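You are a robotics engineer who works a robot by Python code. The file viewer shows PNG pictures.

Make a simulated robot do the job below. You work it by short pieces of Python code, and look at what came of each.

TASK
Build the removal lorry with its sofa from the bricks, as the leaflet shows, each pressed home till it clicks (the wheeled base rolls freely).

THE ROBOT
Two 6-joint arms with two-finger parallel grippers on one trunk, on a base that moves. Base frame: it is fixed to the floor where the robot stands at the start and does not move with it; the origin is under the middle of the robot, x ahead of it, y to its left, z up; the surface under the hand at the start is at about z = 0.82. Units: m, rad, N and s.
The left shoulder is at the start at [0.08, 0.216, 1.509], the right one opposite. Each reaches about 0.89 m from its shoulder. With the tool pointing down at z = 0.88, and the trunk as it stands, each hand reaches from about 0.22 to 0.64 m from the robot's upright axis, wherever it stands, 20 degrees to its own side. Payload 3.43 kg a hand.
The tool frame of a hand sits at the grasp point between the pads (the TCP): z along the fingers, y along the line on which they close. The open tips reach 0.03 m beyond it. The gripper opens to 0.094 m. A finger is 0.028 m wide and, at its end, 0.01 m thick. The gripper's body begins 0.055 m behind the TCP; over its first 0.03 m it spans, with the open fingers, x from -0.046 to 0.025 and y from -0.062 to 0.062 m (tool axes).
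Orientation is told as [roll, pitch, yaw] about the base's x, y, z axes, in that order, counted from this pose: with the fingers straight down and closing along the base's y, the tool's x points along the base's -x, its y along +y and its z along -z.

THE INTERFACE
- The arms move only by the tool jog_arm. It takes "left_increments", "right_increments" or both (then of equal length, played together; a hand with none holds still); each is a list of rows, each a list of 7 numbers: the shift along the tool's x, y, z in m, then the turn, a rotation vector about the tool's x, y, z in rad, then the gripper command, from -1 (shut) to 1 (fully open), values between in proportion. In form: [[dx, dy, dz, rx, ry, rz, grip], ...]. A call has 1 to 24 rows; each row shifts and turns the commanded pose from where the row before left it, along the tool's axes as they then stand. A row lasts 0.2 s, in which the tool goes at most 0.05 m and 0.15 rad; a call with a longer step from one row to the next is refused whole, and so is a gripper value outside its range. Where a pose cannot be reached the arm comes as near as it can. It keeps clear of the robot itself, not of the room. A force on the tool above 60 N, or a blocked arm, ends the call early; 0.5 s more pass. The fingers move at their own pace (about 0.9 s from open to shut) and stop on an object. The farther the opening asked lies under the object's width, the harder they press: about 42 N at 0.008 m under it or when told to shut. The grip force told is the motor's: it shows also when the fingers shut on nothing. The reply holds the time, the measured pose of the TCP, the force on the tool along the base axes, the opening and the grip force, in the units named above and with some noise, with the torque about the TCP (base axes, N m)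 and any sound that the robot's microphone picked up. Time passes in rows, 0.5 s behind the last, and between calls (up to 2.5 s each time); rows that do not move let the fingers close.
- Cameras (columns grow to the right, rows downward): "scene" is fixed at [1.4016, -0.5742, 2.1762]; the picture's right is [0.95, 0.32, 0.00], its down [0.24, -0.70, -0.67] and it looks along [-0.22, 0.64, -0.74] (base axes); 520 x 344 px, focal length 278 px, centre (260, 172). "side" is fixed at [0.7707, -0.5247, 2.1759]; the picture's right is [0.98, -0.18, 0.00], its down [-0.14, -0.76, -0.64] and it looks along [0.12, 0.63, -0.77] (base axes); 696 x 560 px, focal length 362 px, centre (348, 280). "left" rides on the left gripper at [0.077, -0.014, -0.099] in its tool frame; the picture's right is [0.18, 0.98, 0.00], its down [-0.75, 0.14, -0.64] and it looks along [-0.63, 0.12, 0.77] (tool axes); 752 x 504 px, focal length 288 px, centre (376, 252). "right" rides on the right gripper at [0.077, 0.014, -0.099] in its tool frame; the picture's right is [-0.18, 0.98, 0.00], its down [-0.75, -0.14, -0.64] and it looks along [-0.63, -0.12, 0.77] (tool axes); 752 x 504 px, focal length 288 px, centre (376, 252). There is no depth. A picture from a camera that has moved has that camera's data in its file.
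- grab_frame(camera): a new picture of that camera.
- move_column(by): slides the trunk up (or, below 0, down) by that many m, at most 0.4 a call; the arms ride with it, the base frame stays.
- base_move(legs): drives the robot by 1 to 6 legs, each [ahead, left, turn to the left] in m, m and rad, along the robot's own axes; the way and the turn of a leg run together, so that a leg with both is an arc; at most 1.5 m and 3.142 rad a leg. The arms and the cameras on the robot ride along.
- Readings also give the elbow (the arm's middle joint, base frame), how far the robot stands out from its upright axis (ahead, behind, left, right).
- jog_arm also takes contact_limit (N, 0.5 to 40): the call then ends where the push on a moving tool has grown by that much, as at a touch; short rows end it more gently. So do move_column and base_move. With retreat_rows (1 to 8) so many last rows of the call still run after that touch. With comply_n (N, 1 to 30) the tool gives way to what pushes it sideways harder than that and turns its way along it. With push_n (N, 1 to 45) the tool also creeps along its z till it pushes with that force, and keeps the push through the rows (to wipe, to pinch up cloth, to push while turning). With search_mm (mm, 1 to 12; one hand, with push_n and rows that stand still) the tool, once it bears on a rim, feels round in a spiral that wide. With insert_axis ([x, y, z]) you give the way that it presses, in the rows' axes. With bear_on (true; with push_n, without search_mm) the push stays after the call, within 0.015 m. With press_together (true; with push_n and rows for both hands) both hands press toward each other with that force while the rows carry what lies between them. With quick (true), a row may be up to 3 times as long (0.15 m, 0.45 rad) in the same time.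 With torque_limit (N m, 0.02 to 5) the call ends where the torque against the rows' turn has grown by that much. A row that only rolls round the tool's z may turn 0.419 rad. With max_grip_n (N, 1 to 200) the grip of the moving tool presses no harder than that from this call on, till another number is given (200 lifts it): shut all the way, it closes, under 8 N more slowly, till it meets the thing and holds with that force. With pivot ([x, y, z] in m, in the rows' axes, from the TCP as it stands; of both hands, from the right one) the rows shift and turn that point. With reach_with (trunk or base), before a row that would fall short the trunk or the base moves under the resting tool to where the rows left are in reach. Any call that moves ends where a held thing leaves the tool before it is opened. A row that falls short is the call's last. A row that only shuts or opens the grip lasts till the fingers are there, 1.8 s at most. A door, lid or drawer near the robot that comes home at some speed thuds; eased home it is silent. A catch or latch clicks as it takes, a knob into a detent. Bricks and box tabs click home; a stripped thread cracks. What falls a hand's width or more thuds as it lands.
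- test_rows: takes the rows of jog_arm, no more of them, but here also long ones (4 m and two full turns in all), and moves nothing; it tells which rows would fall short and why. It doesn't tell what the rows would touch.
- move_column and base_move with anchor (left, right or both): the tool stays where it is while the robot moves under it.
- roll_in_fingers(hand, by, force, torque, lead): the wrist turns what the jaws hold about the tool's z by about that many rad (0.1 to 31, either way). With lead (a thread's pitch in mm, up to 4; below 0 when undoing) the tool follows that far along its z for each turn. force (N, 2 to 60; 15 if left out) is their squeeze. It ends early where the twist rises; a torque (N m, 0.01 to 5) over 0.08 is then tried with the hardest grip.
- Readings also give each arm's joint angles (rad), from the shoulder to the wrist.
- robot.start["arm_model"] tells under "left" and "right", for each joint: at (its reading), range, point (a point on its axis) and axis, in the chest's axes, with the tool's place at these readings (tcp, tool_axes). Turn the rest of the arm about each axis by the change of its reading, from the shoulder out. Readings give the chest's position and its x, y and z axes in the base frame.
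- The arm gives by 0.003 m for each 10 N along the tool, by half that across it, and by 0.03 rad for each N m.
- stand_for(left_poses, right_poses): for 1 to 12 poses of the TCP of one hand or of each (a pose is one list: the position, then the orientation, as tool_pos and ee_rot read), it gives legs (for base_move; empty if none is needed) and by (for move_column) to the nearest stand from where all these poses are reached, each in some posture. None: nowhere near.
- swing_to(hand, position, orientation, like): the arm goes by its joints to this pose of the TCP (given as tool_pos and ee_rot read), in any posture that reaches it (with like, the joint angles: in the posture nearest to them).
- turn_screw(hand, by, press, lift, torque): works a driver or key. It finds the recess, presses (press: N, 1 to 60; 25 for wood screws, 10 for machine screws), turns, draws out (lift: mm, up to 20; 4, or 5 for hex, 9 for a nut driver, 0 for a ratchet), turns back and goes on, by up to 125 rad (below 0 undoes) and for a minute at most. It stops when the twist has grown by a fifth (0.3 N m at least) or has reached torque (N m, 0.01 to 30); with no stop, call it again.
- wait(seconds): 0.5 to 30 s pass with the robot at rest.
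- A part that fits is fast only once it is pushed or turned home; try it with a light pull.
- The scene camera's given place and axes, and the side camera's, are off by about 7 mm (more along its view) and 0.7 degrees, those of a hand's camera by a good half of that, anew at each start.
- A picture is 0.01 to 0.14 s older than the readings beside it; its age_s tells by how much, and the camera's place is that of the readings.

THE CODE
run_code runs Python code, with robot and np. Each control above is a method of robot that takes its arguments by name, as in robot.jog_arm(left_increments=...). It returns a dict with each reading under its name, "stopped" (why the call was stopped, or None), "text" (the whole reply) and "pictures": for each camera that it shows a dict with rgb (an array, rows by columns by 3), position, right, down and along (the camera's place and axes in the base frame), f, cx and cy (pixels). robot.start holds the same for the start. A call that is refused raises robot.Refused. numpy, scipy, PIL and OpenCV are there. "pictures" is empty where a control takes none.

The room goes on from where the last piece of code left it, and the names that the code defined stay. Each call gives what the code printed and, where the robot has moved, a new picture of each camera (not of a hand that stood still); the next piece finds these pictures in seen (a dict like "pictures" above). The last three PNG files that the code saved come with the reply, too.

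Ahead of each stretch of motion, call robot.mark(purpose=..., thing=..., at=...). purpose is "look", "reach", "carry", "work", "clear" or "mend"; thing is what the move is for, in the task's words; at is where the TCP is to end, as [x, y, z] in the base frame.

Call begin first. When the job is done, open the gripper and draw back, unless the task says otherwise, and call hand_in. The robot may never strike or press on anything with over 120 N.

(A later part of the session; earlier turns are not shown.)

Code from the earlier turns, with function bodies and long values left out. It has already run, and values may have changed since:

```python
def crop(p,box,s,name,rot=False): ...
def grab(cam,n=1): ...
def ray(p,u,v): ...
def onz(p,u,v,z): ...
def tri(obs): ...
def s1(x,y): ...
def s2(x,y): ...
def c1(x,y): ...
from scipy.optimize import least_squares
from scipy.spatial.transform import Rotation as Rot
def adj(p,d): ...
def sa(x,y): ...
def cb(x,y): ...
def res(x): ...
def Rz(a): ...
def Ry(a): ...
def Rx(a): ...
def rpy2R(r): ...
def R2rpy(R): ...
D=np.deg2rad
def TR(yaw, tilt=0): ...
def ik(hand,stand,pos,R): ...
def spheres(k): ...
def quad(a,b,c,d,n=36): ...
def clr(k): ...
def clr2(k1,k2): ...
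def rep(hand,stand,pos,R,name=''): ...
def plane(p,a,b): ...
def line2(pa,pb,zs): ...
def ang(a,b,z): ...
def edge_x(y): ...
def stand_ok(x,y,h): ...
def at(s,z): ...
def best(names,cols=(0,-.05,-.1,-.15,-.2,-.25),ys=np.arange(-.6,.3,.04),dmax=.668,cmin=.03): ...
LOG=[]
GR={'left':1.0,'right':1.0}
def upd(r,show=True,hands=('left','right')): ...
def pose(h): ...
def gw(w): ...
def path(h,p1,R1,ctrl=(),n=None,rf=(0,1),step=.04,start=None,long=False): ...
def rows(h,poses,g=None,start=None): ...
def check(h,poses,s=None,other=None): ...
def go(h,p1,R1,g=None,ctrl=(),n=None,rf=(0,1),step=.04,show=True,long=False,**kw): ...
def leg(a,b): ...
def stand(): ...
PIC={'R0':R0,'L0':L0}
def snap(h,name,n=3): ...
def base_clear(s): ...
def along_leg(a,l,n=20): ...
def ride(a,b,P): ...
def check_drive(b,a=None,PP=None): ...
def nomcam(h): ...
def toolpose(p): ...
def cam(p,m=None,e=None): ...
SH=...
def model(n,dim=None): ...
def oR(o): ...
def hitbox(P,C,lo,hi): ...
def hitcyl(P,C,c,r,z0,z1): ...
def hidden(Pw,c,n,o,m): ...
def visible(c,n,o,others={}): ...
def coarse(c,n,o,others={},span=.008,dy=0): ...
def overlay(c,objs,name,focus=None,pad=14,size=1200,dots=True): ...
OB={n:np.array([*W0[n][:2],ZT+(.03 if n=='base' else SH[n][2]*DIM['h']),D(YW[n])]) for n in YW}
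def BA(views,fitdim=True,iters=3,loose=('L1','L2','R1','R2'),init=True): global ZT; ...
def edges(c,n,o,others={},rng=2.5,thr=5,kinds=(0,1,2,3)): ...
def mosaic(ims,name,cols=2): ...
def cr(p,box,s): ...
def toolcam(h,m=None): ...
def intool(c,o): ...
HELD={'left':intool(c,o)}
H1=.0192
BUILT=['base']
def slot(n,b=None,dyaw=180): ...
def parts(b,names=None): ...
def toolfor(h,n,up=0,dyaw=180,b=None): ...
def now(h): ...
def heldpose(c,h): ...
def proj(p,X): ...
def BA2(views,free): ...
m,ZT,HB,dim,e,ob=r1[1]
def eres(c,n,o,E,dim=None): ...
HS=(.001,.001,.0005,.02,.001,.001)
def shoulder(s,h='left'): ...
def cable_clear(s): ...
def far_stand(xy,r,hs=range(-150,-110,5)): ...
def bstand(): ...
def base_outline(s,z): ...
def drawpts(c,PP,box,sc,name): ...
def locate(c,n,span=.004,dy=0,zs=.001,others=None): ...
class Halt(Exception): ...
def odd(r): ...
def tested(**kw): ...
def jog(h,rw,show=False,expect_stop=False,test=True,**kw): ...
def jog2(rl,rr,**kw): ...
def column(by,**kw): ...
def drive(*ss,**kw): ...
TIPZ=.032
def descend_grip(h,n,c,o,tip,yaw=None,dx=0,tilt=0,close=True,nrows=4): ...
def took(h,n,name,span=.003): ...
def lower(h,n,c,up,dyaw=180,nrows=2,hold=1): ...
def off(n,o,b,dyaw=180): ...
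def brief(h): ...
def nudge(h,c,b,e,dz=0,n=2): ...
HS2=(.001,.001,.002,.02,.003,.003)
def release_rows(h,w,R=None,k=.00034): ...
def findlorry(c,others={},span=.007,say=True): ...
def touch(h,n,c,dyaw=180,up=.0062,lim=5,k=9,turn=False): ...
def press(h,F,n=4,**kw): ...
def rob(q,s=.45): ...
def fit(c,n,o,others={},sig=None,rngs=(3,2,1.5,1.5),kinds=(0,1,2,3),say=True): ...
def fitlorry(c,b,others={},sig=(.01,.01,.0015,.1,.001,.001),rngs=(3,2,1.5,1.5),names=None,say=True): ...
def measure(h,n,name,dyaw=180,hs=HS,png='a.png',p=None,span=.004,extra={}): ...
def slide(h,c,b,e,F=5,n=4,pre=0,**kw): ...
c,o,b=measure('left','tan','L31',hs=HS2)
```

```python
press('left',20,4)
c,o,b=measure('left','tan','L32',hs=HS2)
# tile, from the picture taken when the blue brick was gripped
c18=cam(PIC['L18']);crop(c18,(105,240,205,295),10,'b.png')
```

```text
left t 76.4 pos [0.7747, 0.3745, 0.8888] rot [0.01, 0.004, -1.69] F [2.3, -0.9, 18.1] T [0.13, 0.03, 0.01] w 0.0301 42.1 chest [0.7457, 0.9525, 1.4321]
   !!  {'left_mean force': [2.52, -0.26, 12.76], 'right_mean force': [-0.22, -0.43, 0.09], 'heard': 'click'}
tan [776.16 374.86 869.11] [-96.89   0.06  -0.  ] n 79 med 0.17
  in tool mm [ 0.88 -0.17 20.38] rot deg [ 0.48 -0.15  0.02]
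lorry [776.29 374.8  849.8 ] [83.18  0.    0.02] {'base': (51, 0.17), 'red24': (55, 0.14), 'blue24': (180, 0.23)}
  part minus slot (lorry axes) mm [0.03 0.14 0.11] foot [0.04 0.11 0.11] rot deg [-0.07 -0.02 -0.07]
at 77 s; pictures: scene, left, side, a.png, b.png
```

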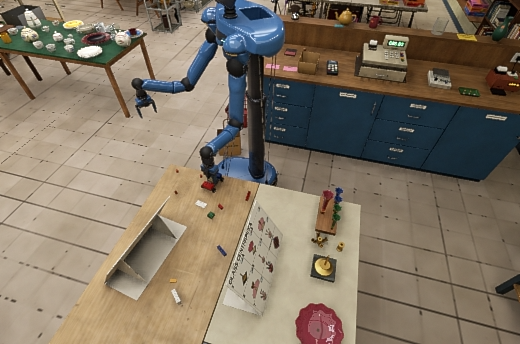

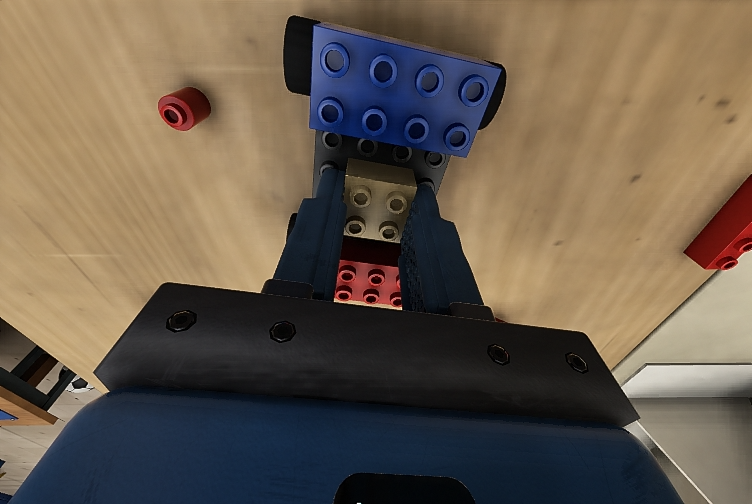

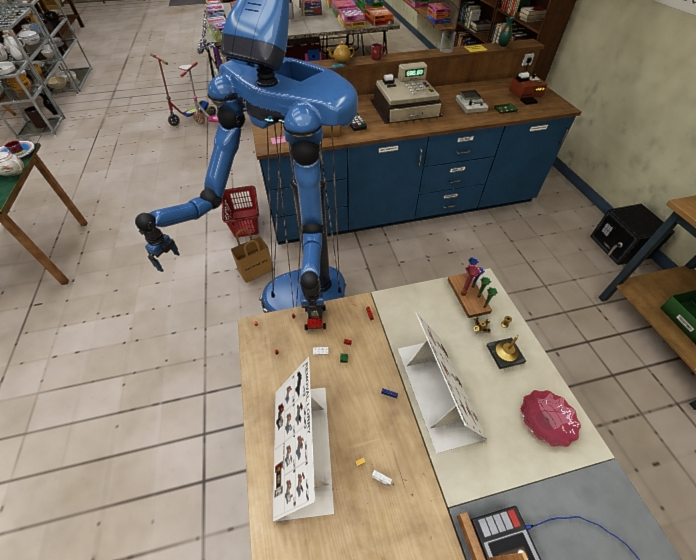

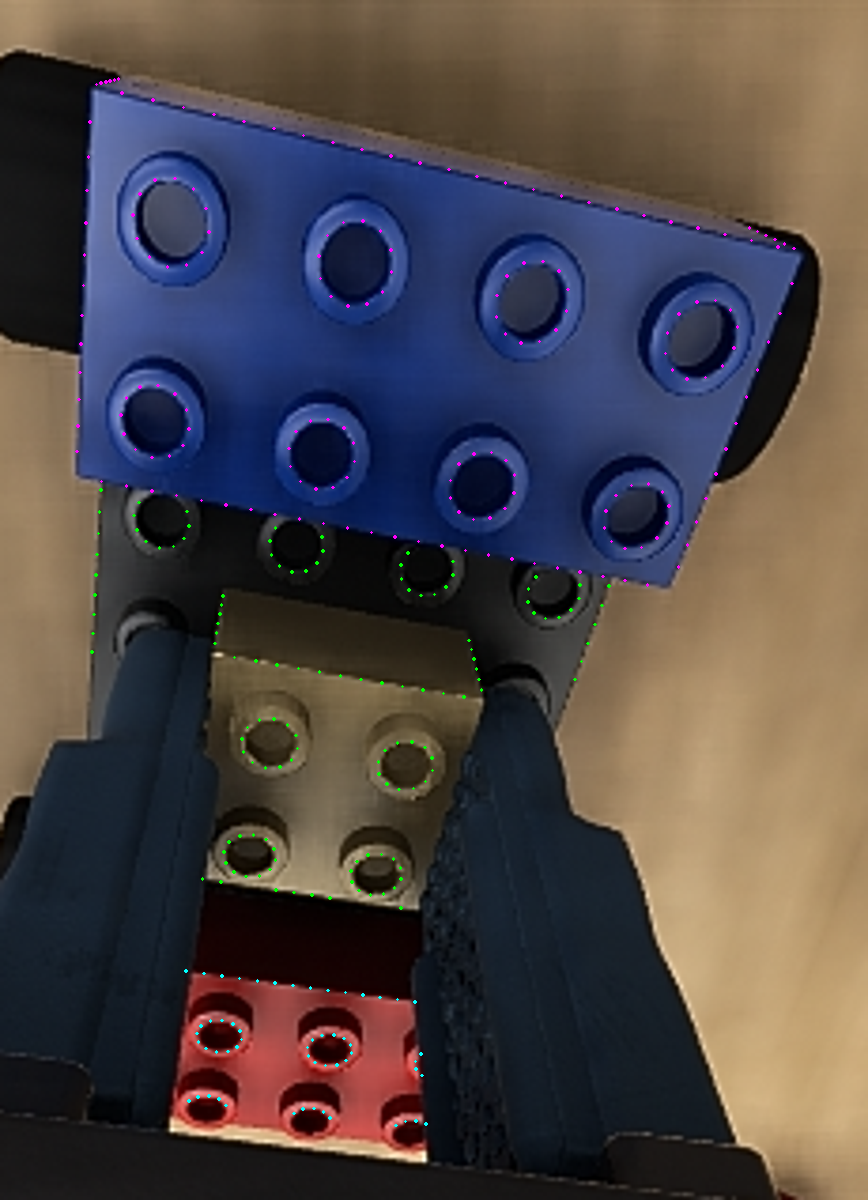

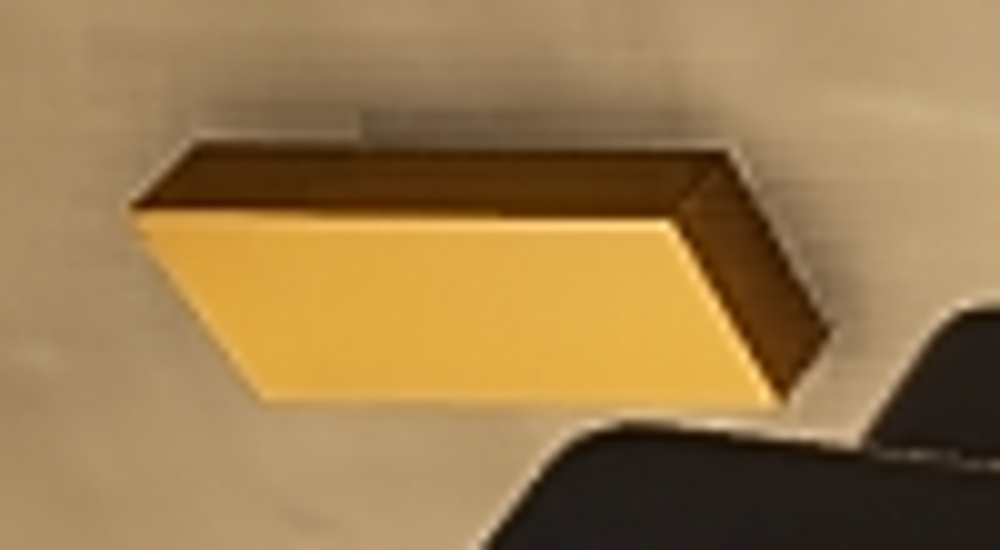

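```python
BUILT.append('tan')
cn_=[onz(c18,105+x/10,240+y/10,ZT+.0064) for x,y in[(128,208),(672,218),(783,404),(262,402)]];ct=np.mean(cn_,0);e_=cn_[1]-cn_[0]+cn_[2]-cn_[3]
OB['tile']=np.array([*ct,np.arctan2(e_[1],e_[0])-np.pi/2]);print(ct,np.degrees(OB['tile'][3]),np.linalg.norm(e_)/2)
F2=(0.733,0.645,-143,-.077);print('room',base_clear(np.array(F2)),cable_clear(F2))
o=OB['tile'];Rt=TR(np.degrees(o[3]))
rep('left',(*F2[:3],-.325),[o[0],o[1],.854],Rt);rep('left',(*F2[:3],-.325),[o[0],o[1],.894],Rt)
Pa=ride(F2,bstand(),(np.array([o[0],o[1]+.004,.894+.248]),Rt));print(Pa[0])
T0=c['T']
robot.mark(purpose='clear',thing='tan 2x2 brick',at=(T0[0]+[0,0,.03]).tolist())
jog('left',release_rows('left',.048))
T0=now('left')
ps=path('left',*Pa,ctrl=[T0[0]+[0,0,.075],T0[0]+[0,-.03,.06],Pa[0]+[0,.03,-.16]],start=T0,rf=(.15,.9));check('left',ps);print(np.array([a[0] for a in ps]).round(3))
assert check_drive(F2,bstand(),{'left':ps[-1],'right':pose('right')})>.035
robot.mark(purpose='reach',thing='yellow 1x2 tile (sofa cushion)',at=[float(o[0]),float(o[1]),.854])
jog('left',rows('left',ps,start=T0))
```

```text
[ 0.85473551 -0.23685643  0.82558377] -75.04812554327725 0.03151819699572073
room 0.04771761074487569 0.026122802603751882
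 left r 0.664 d 0.675 j [ 1.01  1.13  0.54 -1.67  0.18] elbow [0.828 0.082 1.064] clear 0.049
 left r 0.664 d 0.669 j [ 1.01  1.15  0.64 -1.78  0.18] elbow [0.828 0.08  1.068] clear 0.053
[0.93094783 0.08237523 1.1425    ]
left t 78.1 pos [0.7746, 0.3755, 0.8874] rot [0.009, 0.002, -1.691] F [-1.0, 0.1, -0.4] T [0.0, 0.04, -0.02] w 0.0481 0.0 chest [0.7442, 0.9495, 1.431]
left 13 rows; dmax 0.666 leaflets 0.125 other arm 0.331 jmin [ 0.7   0.03  0.68 -1.93 -0.01] jmax [ 1.01  1.13  1.82 -1.79  0.18]
[[0.775 0.375 0.903]
 [0.779 0.363 0.931]
 [0.795 0.333 0.95 ]
 [0.813 0.3   0.962]
 [0.831 0.267 0.973]
 [0.85  0.235 0.986]
 [0.868 0.204 1.001]
 [0.886 0.173 1.019]
 [0.902 0.145 1.041]
 [0.916 0.119 1.067]
 [0.926 0.098 1.098]
 [0.93  0.086 1.127]
 [0.931 0.082 1.142]]
base [0.219 0.194 0.171 0.149 0.13  0.113 0.099 0.088 0.074 0.06  0.048]
left leaflets 0.095 end [ 0.855 -0.233  1.142]
right leaflets 0.577 end [0.145 0.408 1.032]
left t 81.1 pos [0.9311, 0.0797, 1.1438] rot [-0.001, 0.001, -1.23] F [-0.8, 0.1, 0.2] T [-0.01, 0.02, -0.03] w 0.0481 0.2 chest [0.7442, 0.9491, 1.431]
at 81 s; pictures: scene, left, side
```

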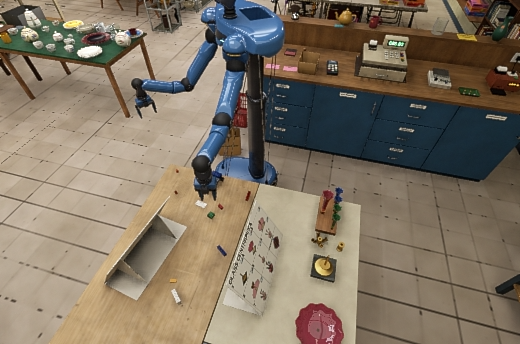

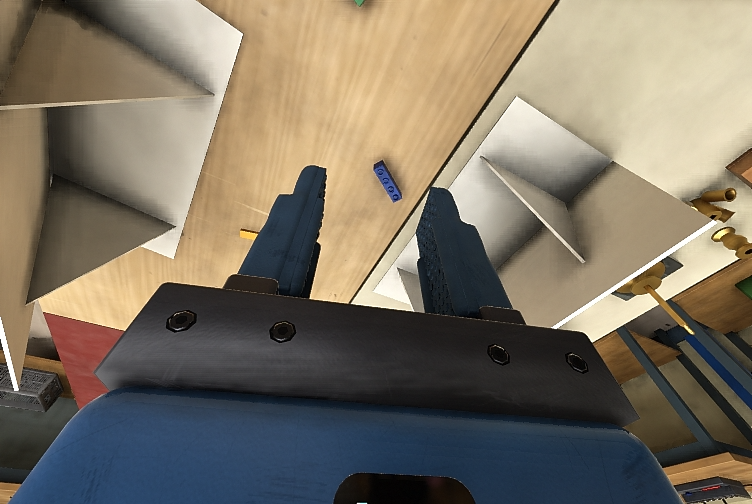

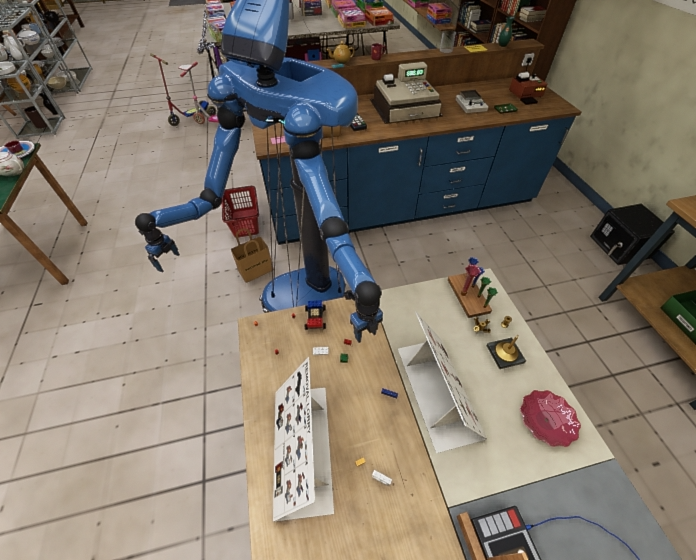

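```python
snap('left','L33')
column(-.245)
F2=(0.733,0.645,-143,bstand()[3])
assert check_drive(F2,bstand())>.035
drive(F2)
c=cam(snap('left','L34'));o=locate(c,'tile',.005);OB['tile']=o[:4];ow=locate(c,'win',.004,4)
overlay(c,{'tile':o,'win':ow},'a.png',pad=25)
rep('left',stand(),[o[0],o[1],.854],TR(np.degrees(o[3])))
```

```text
left t 84.5 pos [0.932, 0.0798, 0.9] rot [-0.001, 0.0, -1.232] F [-0.1, -0.5, -0.1] T [-0.01, 0.01, 0.02] w 0.0481 0.1 chest [0.7467, 0.9491, 1.1851]
base [0.219 0.194 0.171 0.149 0.13  0.113 0.099 0.088 0.074 0.06  0.048]
left leaflets 0.053 end [ 0.856 -0.236  0.9  ]
right leaflets 0.511 end [0.144 0.407 0.787]
left t 87.3 pos [0.8528, -0.2334, 0.8983] rot [-0.002, 0.001, -1.309] F [0.0, 0.2, 0.5] T [0.02, 0.02, 0.02] w 0.0481 0.1 chest [0.7342, 0.6495, 1.1872]
[   0.732    0.649 -143.068   -0.321] room 0.051 cable 0.031
tile [ 854.82 -237.57  824.08] [-75.18   0.     0.  ] n 52 med 0.12
win [ 913.37 -301.73  857.  ] [-127.6    0.     0. ] n 92 med 0.12
 left r 0.669 d 0.681 j [ 1.01  1.19  0.41 -1.6   0.18] elbow [0.829 0.08  1.088] clear 0.049
at 87 s; pictures: scene, right, left, side, a.png
```

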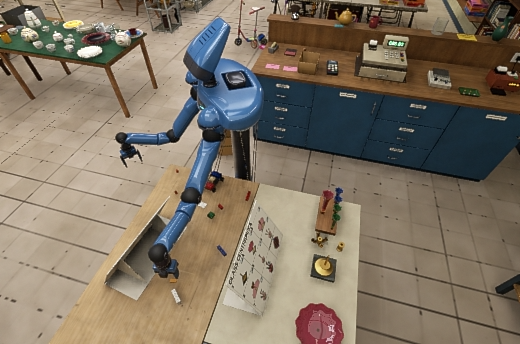

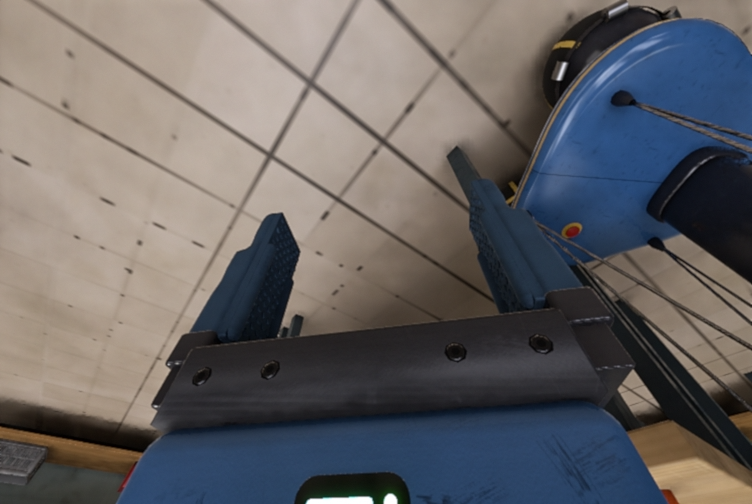

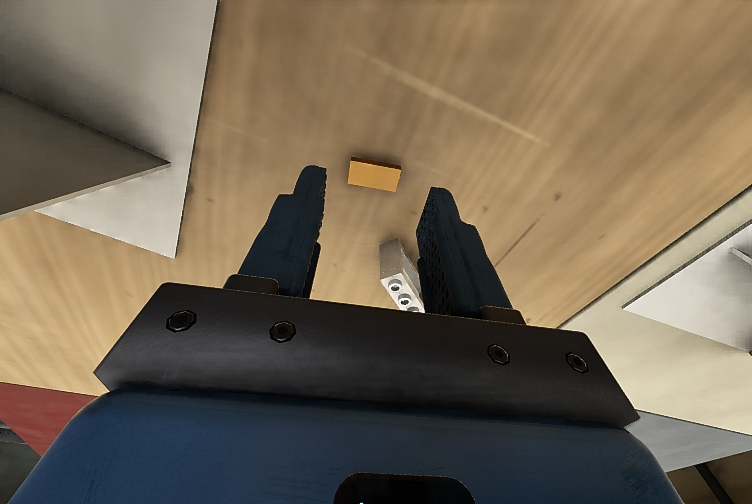

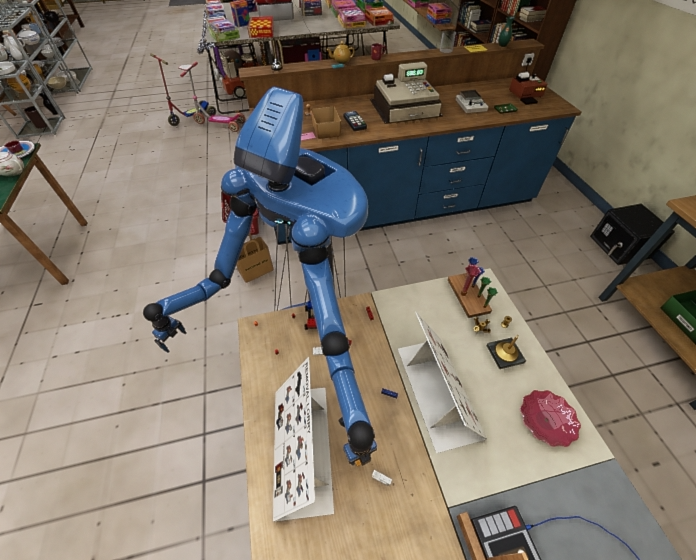

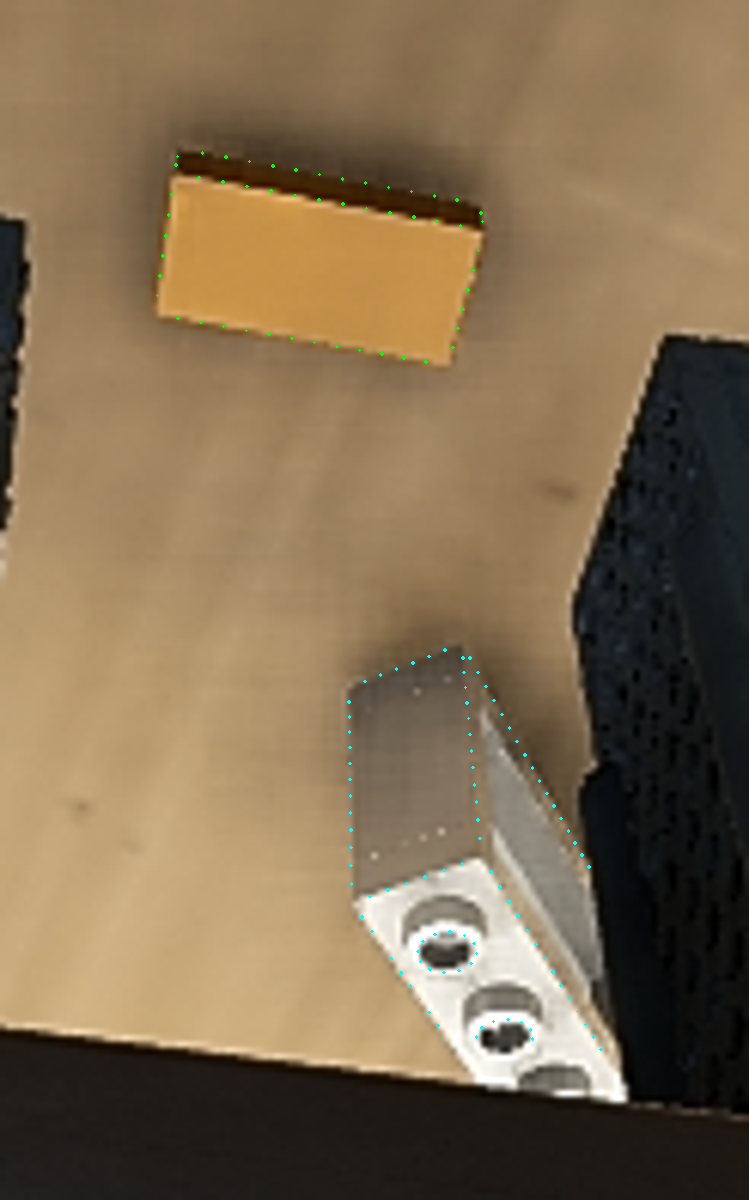

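```python
OB['win']=ow[:4]
assert c['T'][0][2]-.033-TIPZ>ZT+.01
r=upd(robot.move_column(by=-.033,contact_limit=8),False);brief('left');assert not r['stopped']
c=cam(snap('left','L35'));OB['tile'][2]=ZT+.0062;o=locate(c,'tile',.004);ow=locate(c,'win',.003);OB['tile']=o[:4]
o[2]=(o[2]+ZT+.0062)/2
descend_grip('left','tile',c,o,.0028,close=False,nrows=2)
c=cam(snap('left','L36'));o=locate(c,'tile',.003,zs=.003);ow=locate(c,'win',.003,zs=.003);intool(c,o);print(c['T'][0][2]-TIPZ-ZT)
overlay(c,{'tile':o,'win':ow},'a.png',pad=35)
```

```text
left t 90.2 pos [0.8515, -0.2311, 0.8664] rot [-0.002, 0.001, -1.309] F [0.1, 0.2, -0.3] T [-0.03, -0.01, 0.02] w 0.0481 0.0 chest [0.7349, 0.6505, 1.1548]
tile [ 855.21 -237.3   823.07] [-75.24  -0.     0.  ] n 51 med 0.13
win [ 913.65 -301.12  856.34] [-127.54    0.      0.  ] n 40 med 0.14
left 2 rows; dmax 0.677 leaflets 0.049 other arm 0.331 jmin [ 1.01  1.15  0.51 -1.76  0.18] jmax [ 1.01  1.19  0.6  -1.7   0.18]
left t 91.0 pos [0.8555, -0.2388, 0.8521] rot [-0.002, 0.001, -1.309] F [0.0, 0.1, 0.4] T [-0.01, -0.02, 0.02] w 0.0481 0.1 chest [0.735, 0.6506, 1.1548]
tile [ 854.55 -238.19  824.31] [-75.1   0.    0. ] n 45 med 0.13
win [ 913.48 -302.61  856.9 ] [-127.33   -0.      0.  ] n 30 med 0.10
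  in tool mm [ 0.29 -1.03 29.67] rot deg [-0.09 -0.08  0.06]
0.0027874156724438937
at 91 s; pictures: scene, right, left, side, a.png
```

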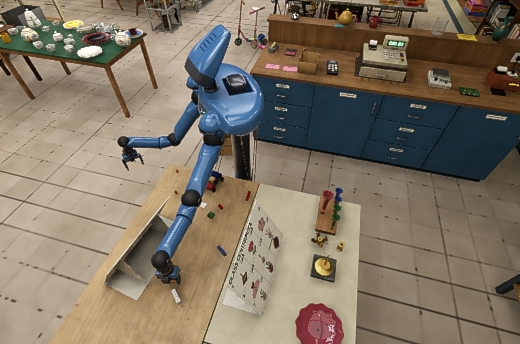

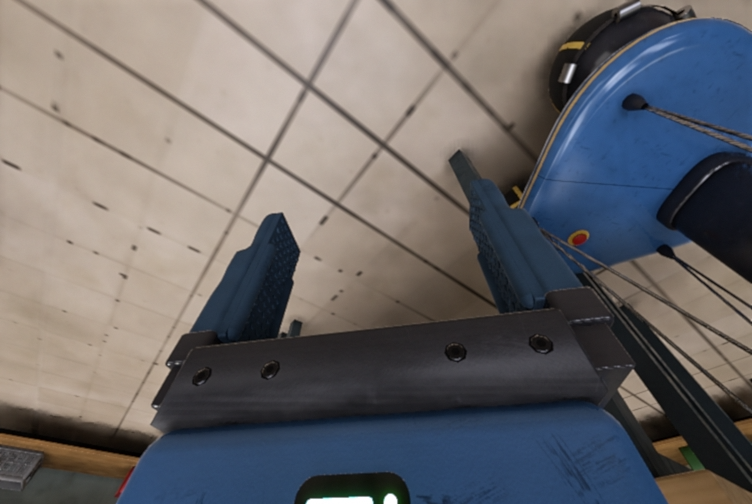

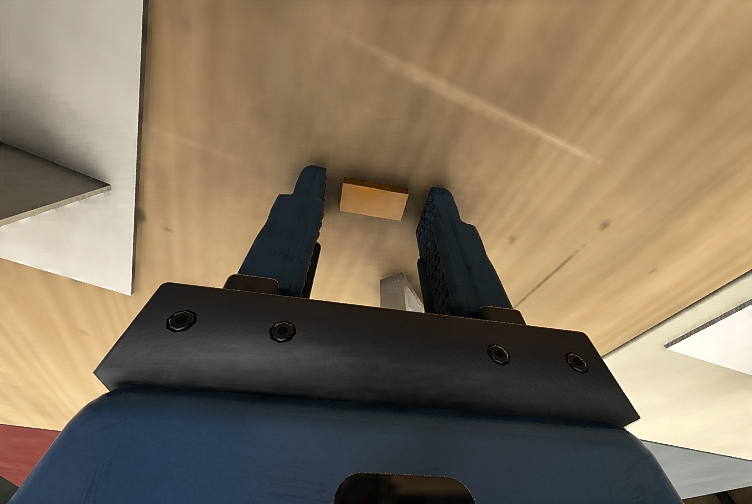

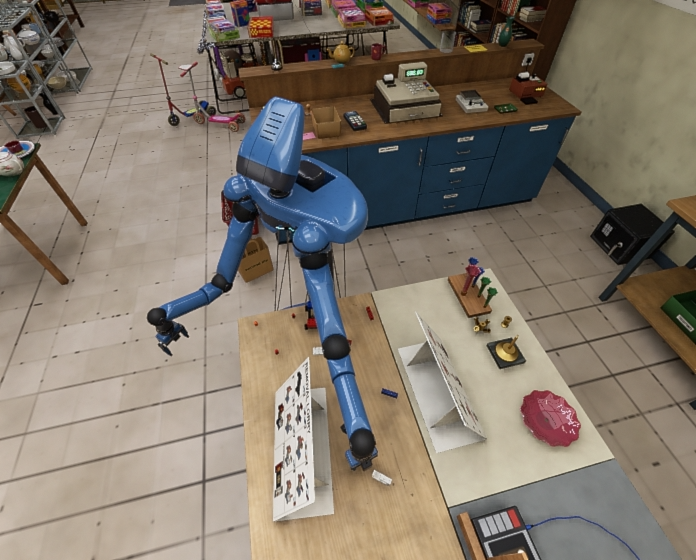

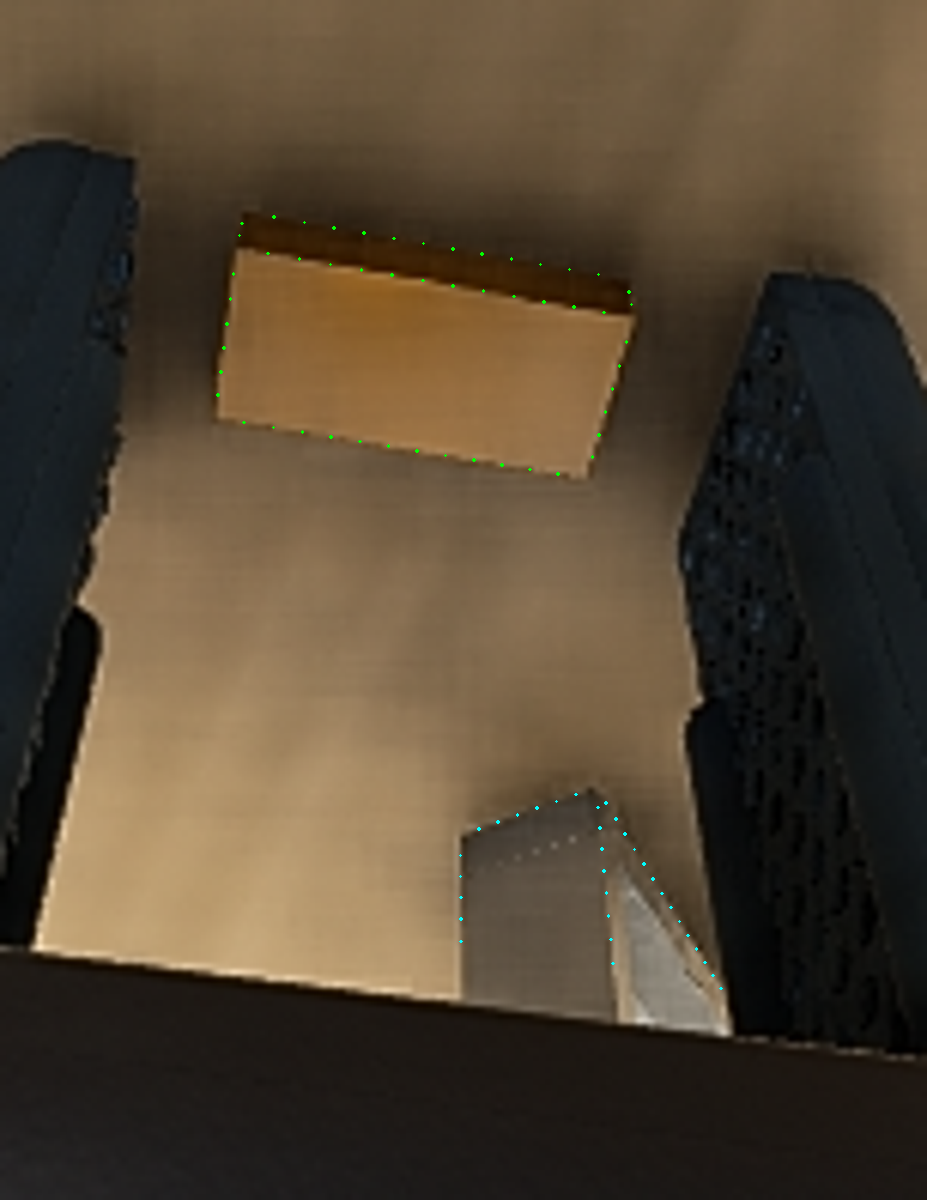

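```python
OB['tile']=o[:4];g=GR['left']
jog('left',[[0,-.0004,.0013,0,0,0,g],[0]*6+[g],[0]*6+[-1]])
OB['tile'][:3]+=c['T'][1]@[0,.0007,0]
c,o=took('left','tile','L37',span=.0014);print(c['T'][0])
```

```text
left t 92.5 pos [0.8551, -0.2396, 0.852] rot [-0.002, 0.001, -1.311] F [1.1, 0.0, 0.6] T [0.01, 0.02, 0.03] w 0.0309 42.0 chest [0.7349, 0.6506, 1.1548]
   !!  {'left_mean force': [0.38, 0.02, 0.29], 'right_mean force': [0.02, 0.39, 0.2]}
tile [ 856.09 -237.24  823.32] [-75.19   0.    -0.  ] n 28 med 0.14
  in tool mm [ 0.    0.58 28.92] rot deg [ 0.04 -0.13  0.04]
[ 0.85553423 -0.2374577   0.85224404]
at 93 s; pictures: scene, left, side, a.png
```

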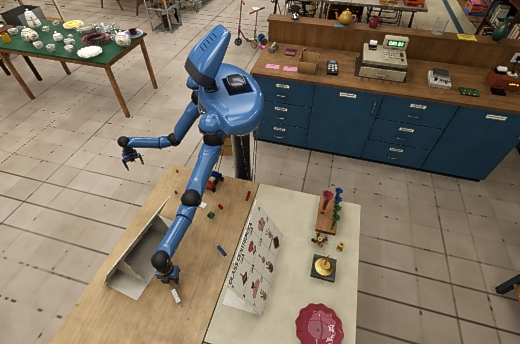

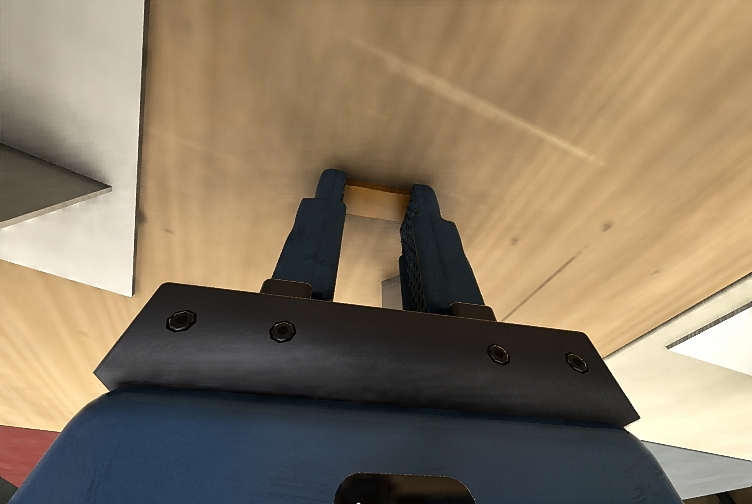

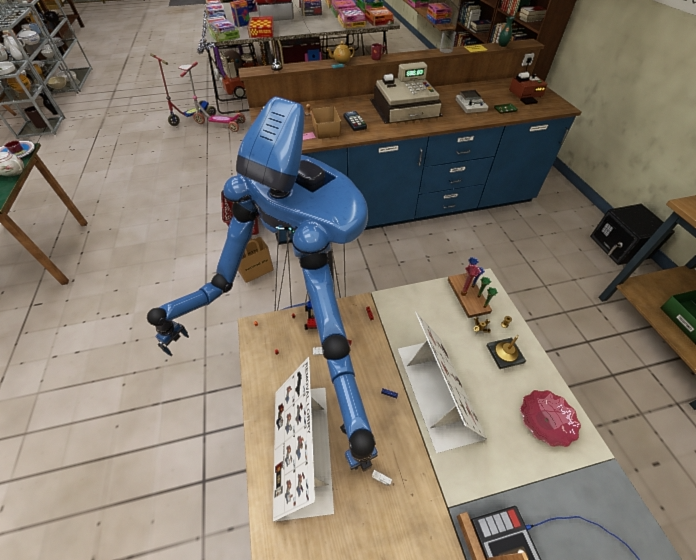

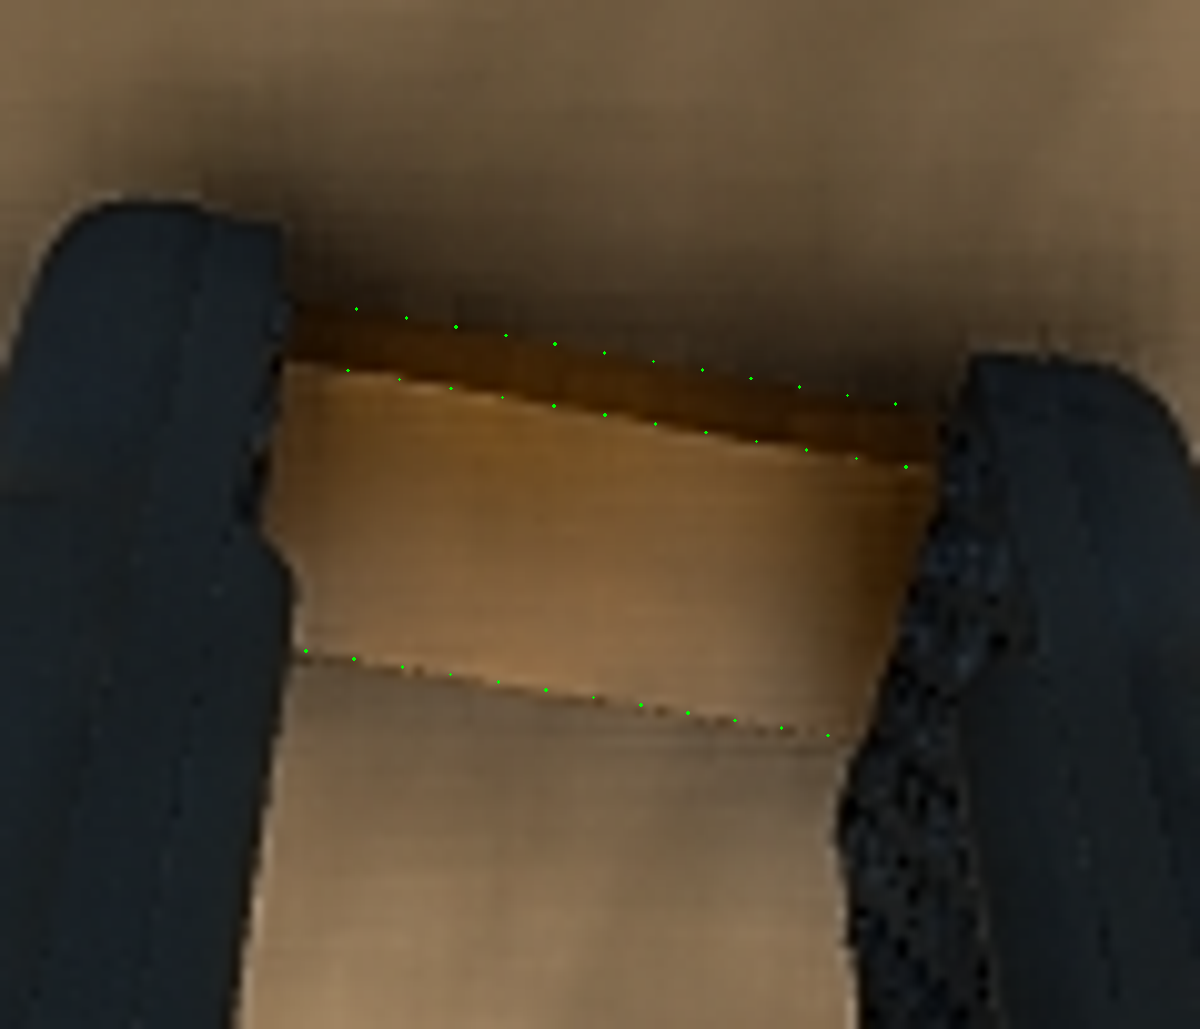

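```python
HELD['left']=(np.array([.0002,-.00017,.02855]),HELD['left'][1]);del OB['tile']
G=(0.70,0.735,-95,-.06)
print('room',[round(base_clear(np.array([x,.735,-95])),3) for x in(.68,.70,.72)])
def gp(tipc,yaw,tilt=0): R=TR(yaw,tilt);return np.array(tipc)-TIPZ*R[:,2],R
LA=np.degrees(OB['base'][3])
def sp(n,tip,up=0): return slot(n)[0]+[0,0,-SH[n][2]*H1+tip+up]
Gl=(*G[:3],-.17)
rep('left',G,*gp(sp('tile',.003,.04),LA-180),'tile')
k1=rep('left',Gl,*gp([1.014,-.021,.829],-120,20),'pick blue14');k2=rep('right',Gl,*gp([1.0185,.354,.828],5),'pick red14');print('between',clr2(k1,k2))
k1=rep('left',G,*gp(sp('blue14',.01),LA-180,20),'blue14');k2=rep('right',G,*gp(sp('red14',.008,.03),LA),'red14');print('between',clr2(k1,k2))
rep('right',G,*gp([.681,.403,.826],-97),'rr1');rep('right',G,*gp([.597,.236,.826],-97),'rr2')
for via in [(0.712,0.70,-130,0)]:
    a=bstand();print(np.round([base_clear(s) for s in along_leg(a,leg(a,G),10)],3))
robot.mark(purpose='carry',thing='yellow 1x2 tile (sofa cushion)',at=toolfor('left','tile')[0].tolist())
column(G[3]-bstand()[3])
HT=(.001,.001,1e-5,.01,.001,.001)
c=cam(snap('left','L38'));o=fit(c,'tile',heldpose(c,'left'),sig=HT);intool(c,o);overlay(c,{'tile':o},'a.png',pad=25)
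```

```text
room [np.float64(0.073), np.float64(0.063), np.float64(0.055)]
tile left r 0.331 d 0.446 j [-0.34 -0.05  1.94 -1.89  0.31] elbow [0.901 0.621 1.085] clear 0.241
pick blue14 left r 0.605 d 0.670 j [ 0.33  0.84  0.63 -1.22 -0.83] elbow [0.979 0.352 1.123] clear 0.045
pick red14 right r 0.628 d 0.685 j [-1.12  1.06  0.22 -1.28 -0.62] elbow [0.765 0.504 1.193] clear 0.185
between -0.049475870763598315
blue14 left r 0.184 d 0.393 j [-0.6  -0.48  2.14 -1.37  0.58] elbow [0.995 0.741 1.111] clear 0.359
red14 right r 0.459 d 0.551 j [-0.78  0.3   1.49 -1.78 -2.33] elbow [0.568 0.565 1.113] clear 0.167
between 0.040953266646795494
rr1 right r 0.339 d 0.513 j [-0.73 -0.05  1.67 -1.62  0.76] elbow [0.49  0.658 1.085] clear 0.300
rr2 right r 0.454 d 0.596 j [-0.35  0.29  1.25 -1.53  0.39] elbow [0.514 0.541 1.112] clear 0.126
[0.051 0.049 0.044 0.038 0.027 0.02  0.019 0.023 0.033 0.046 0.063]
left t 96.7 pos [0.8539, -0.2388, 1.1456] rot [-0.001, 0.001, -1.311] F [-0.3, -0.5, 0.8] T [-0.01, 0.0, -0.01] w 0.0309 42.0 chest [0.7333, 0.6503, 1.4461]
tile [ 853.04 -237.93 1117.86] [-75.29  -0.12   0.  ] n 35 med 0.25
  in tool mm [ 0.09 -0.17 28.55] rot deg [ 0.04 -0.13  0.1 ]
at 97 s; pictures: scene, right, left, side, a.png
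```

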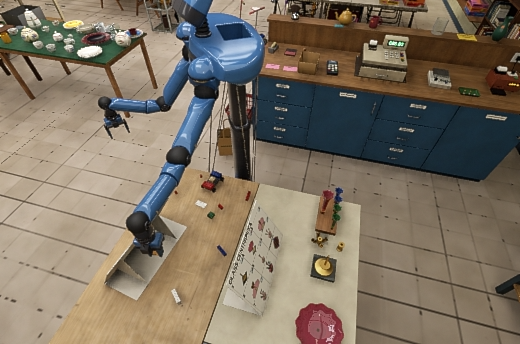

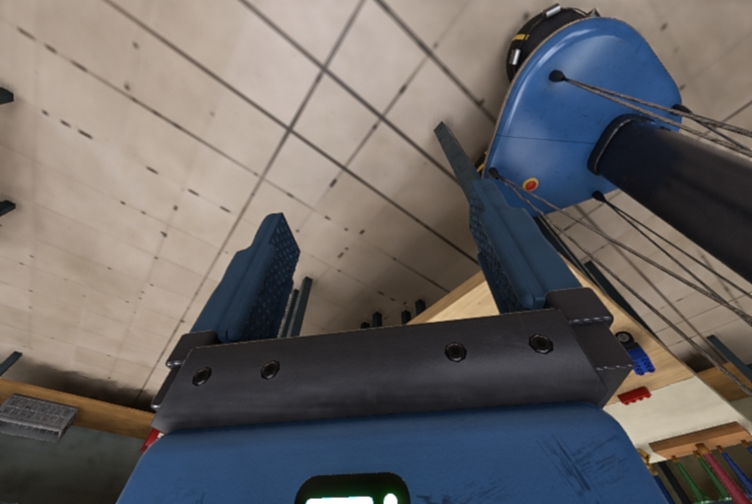

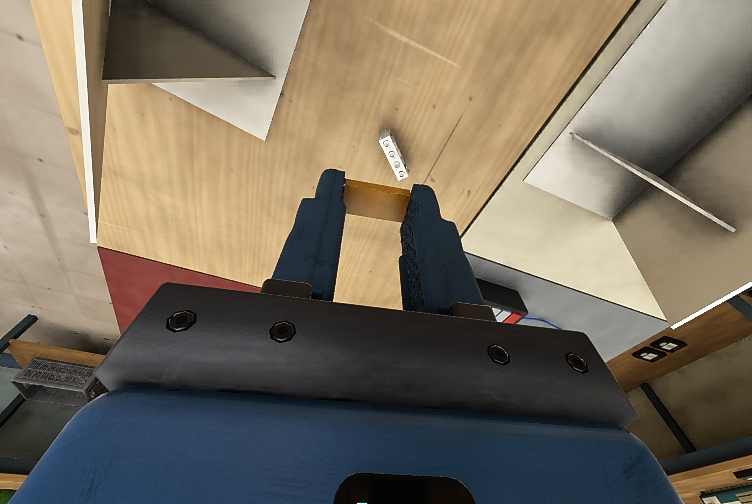

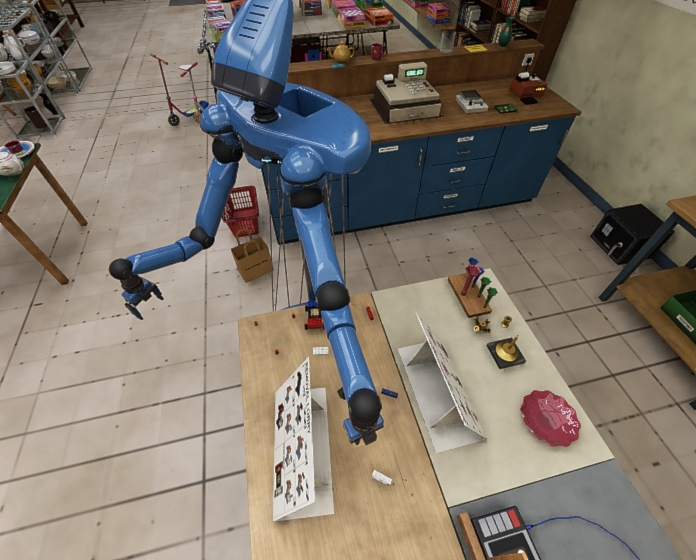

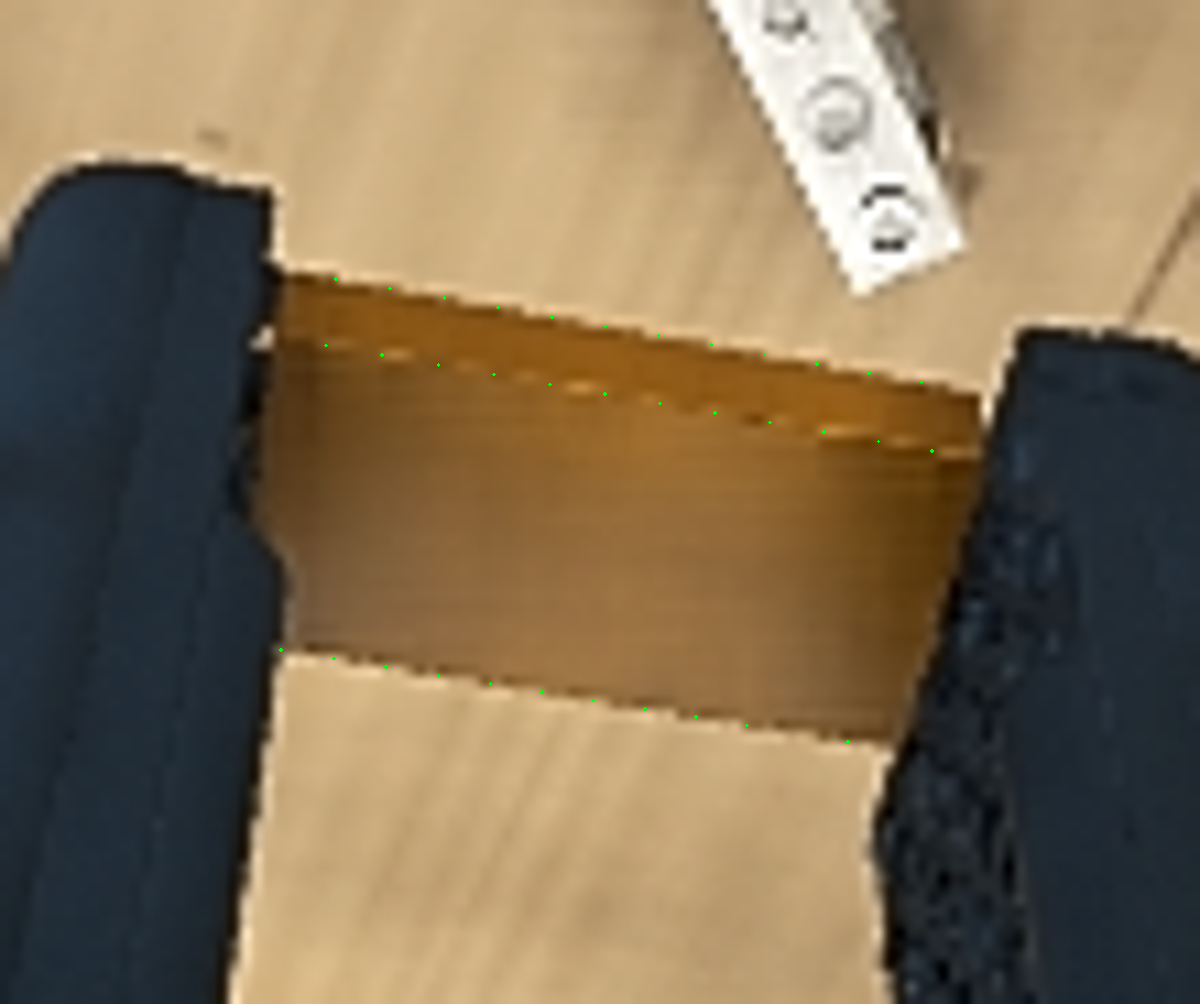

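```python
c25=cam(PIC['L25']);b25=np.array([.77578,.37597,.85037,D(82.87)])
o_,d_=ray(c25,166.5,136.5);o_=oR(b25).T@(o_-b25[:3]);d_=oR(b25).T@d_
for yy in(-.045,-.047): print('hub',(o_+d_*(yy-o_[1])/d_[1]).round(4))
def try_at(S,h,PP):
    T=pose(h);ps=[ride(S,bstand(),P) for P in PP]
    return robot.test_rows(**{h+'_increments':rows(h,ps,start=T)})['text'][:230]
for G in [(0.68,0.71,-97,bstand()[3]),(0.70,0.72,-93,bstand()[3])]:
    print(G,base_clear(np.array(G)))
    rep('left',(*G[:3],-.28),*gp([1.014,-.021,.827],-120,0),'pick blue14')
    k=rep('left',G,*gp(sp('blue14',.008,.03),LA-180),'blue14')
    mid=(np.array([.85,.1,.94]),TR(-97))
    print(try_at(G,'left',[mid,gp(sp('tile',.003,.04),LA-180),gp(sp('blue14',.008,.03),LA-180),gp(sp('blue14',.008,-.008),LA-180),gp([1.0185,.354,.87],-175),gp([1.0185,.354,.826],-175)]))
    hold=gp(slot('blue14')[0]+oR(OB['base'])@[0,.02,-.006],LA-90,45)
    k2=rep('right',G,*hold,'hold');k1=rep('left',G,*gp(sp('red14',.008),LA-180),'red14');print('between',clr2(k1,k2))
    print(try_at(G,'right',[(np.array([.5,.3,.95]),TR(-7,20)),hold]))
```

```text
hub [ 0.049  -0.045  -0.0195]
hub [ 0.0494 -0.047  -0.0169]
(0.68, 0.71, -97, -0.0625) 0.04965850929920779
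pick blue14 left r 0.639 d 0.659 j [ 0.33  0.96  0.76 -1.72 -0.73] elbow [0.949 0.292 1.053] clear 0.048
blue14 left r 0.216 d 0.372 j [-0.38 -0.38  2.22 -1.84  0.38] elbow [0.932 0.692 1.096] clear 0.321
every row is in reach
hold right r 0.260 d 0.474 j [-0.68 -0.26  1.83 -1.11 -1.05] elbow [0.425 0.705 1.087] clear 0.306
red14 left r 0.307 d 0.452 j [-0.26 -0.13  1.92 -1.79  0.26] elbow [0.888 0.614 1.082] clear 0.226
between 0.014079196300432962
every row is in reach
(0.7, 0.72, -93, -0.0625) 0.05315674231048523
pick blue14 left r 0.658 d 0.678 j [ 0.21  1.1   0.48 -1.58 -0.68] elbow [0.964 0.293 1.098] clear 0.048
blue14 left r 0.251 d 0.393 j [-0.49 -0.28  2.14 -1.86  0.43] elbow [0.944 0.683 1.088] clear 0.321
every row is in reach
hold right r 0.243 d 0.465 j [-0.54 -0.31  1.87 -1.15 -1.12] elbow [0.446 0.717 1.09 ] clear 0.306
red14 left r 0.340 d 0.476 j [-0.38 -0.04  1.83 -1.78  0.31] elbow [0.902 0.609 1.083] clear 0.226
between 0.014079196300432962
every row is in reach
at 97 s; pictures: scene, side
```

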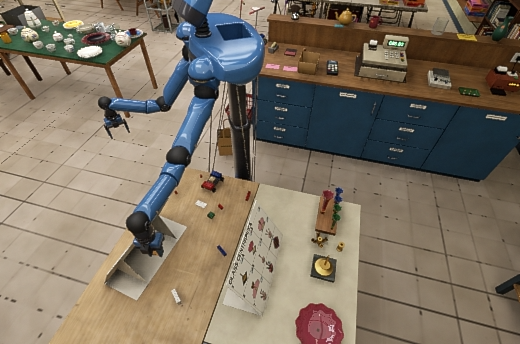

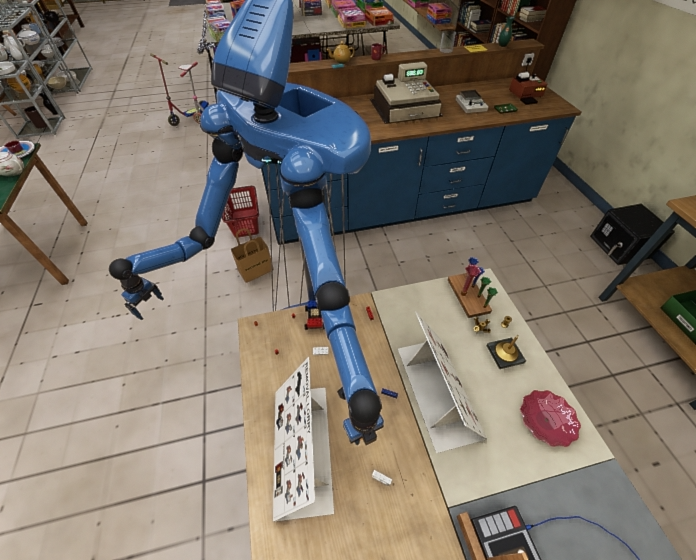

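```python
G=(0.68,0.712,-97,bstand()[3]);a=bstand()
def best_via(a,G):
    bb=[]
    for f in(.3,.5,.7):
        for x in np.arange(.66,.74,.01):
            for y in np.arange(.66,.73,.01):
                v=(x,y,a[2]+f*(G[2]-a[2]),a[3]);m=min(base_clear(s) for s in along_leg(a,leg(a,v),6)+along_leg(v,leg(v,G),6))
                bb.append((min(m,.046)-.05*(np.hypot(x-a[0],y-a[1])+np.hypot(x-G[0],y-G[1])),m,v))
    return max(bb)[1:]
m,via=best_via(a,G);print(m,via);assert m>.04
HELD['left']=intool(c,o)
T0=c['T'];p1=np.array([.835,.12,.955])
ps=path('left',p1,TR(-88),ctrl=[T0[0]+[0,.03,-.17]],start=T0);check('left',ps)
for s in along_leg(a,leg(a,via),2)+along_leg(via,leg(via,G),2): rep('left',s,*ps[-1])
print('right ends',ride(a,G,pose('right'))[0].round(3),clr(ik('right',G,*ride(a,G,pose('right')))))
jog('left',rows('left',ps,start=T0))
drive(via,G,anchor='left')
```

```text
0.048054296343968184 (np.float64(0.68), np.float64(0.7100000000000001), -129.2472930109166, -0.0625)
  in tool mm [ 0.09 -0.17 28.55] rot deg [ 0.04 -0.13  0.1 ]
left 13 rows; dmax 0.676 leaflets 0.061 other arm 0.330 jmin [ 1.01 -0.1   0.52 -1.94 -0.08] jmax [ 1.04  1.16  2.03 -1.69  0.17]
 left r 0.311 d 0.423 j [ 1.05 -0.1   2.03 -1.93 -0.09] elbow [0.797 0.428 1.082] clear 0.071
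 left r 0.352 d 0.454 j [ 0.91  0.01  1.91 -1.93 -0.07] elbow [0.803 0.429 1.084] clear 0.071
 left r 0.393 d 0.487 j [ 0.78  0.12  1.78 -1.9  -0.06] elbow [0.804 0.431 1.091] clear 0.071
 left r 0.393 d 0.487 j [ 0.78  0.12  1.78 -1.9  -0.06] elbow [0.804 0.431 1.091] clear 0.071
 left r 0.433 d 0.519 j [ 0.38  0.23  1.64 -1.87  0.06] elbow [0.844 0.434 1.102] clear 0.071
 left r 0.489 d 0.566 j [ 0.02  0.39  1.41 -1.8   0.14] elbow [0.867 0.436 1.125] clear 0.071
right ends [0.441 0.123 1.046] 0.20623878504205262
left t 99.8 pos [0.8381, 0.1184, 0.9528] rot [-0.001, 0.002, -1.529] F [-0.1, 0.6, 0.3] T [-0.02, -0.01, 0.04] w 0.0309 41.6 chest [0.7335, 0.6508, 1.4462]
left t 106.9 pos [0.8437, 0.1184, 0.9528] rot [0.001, 0.003, -1.524] F [0.8, -0.7, -0.1] T [0.0, 0.0, 0.01] w 0.0309 42.3 chest [0.6843, 0.7113, 1.447]
[  0.682   0.715 -96.773  -0.062] room 0.052 cable 0.138
at 107 s; pictures: scene, right, left, side
```

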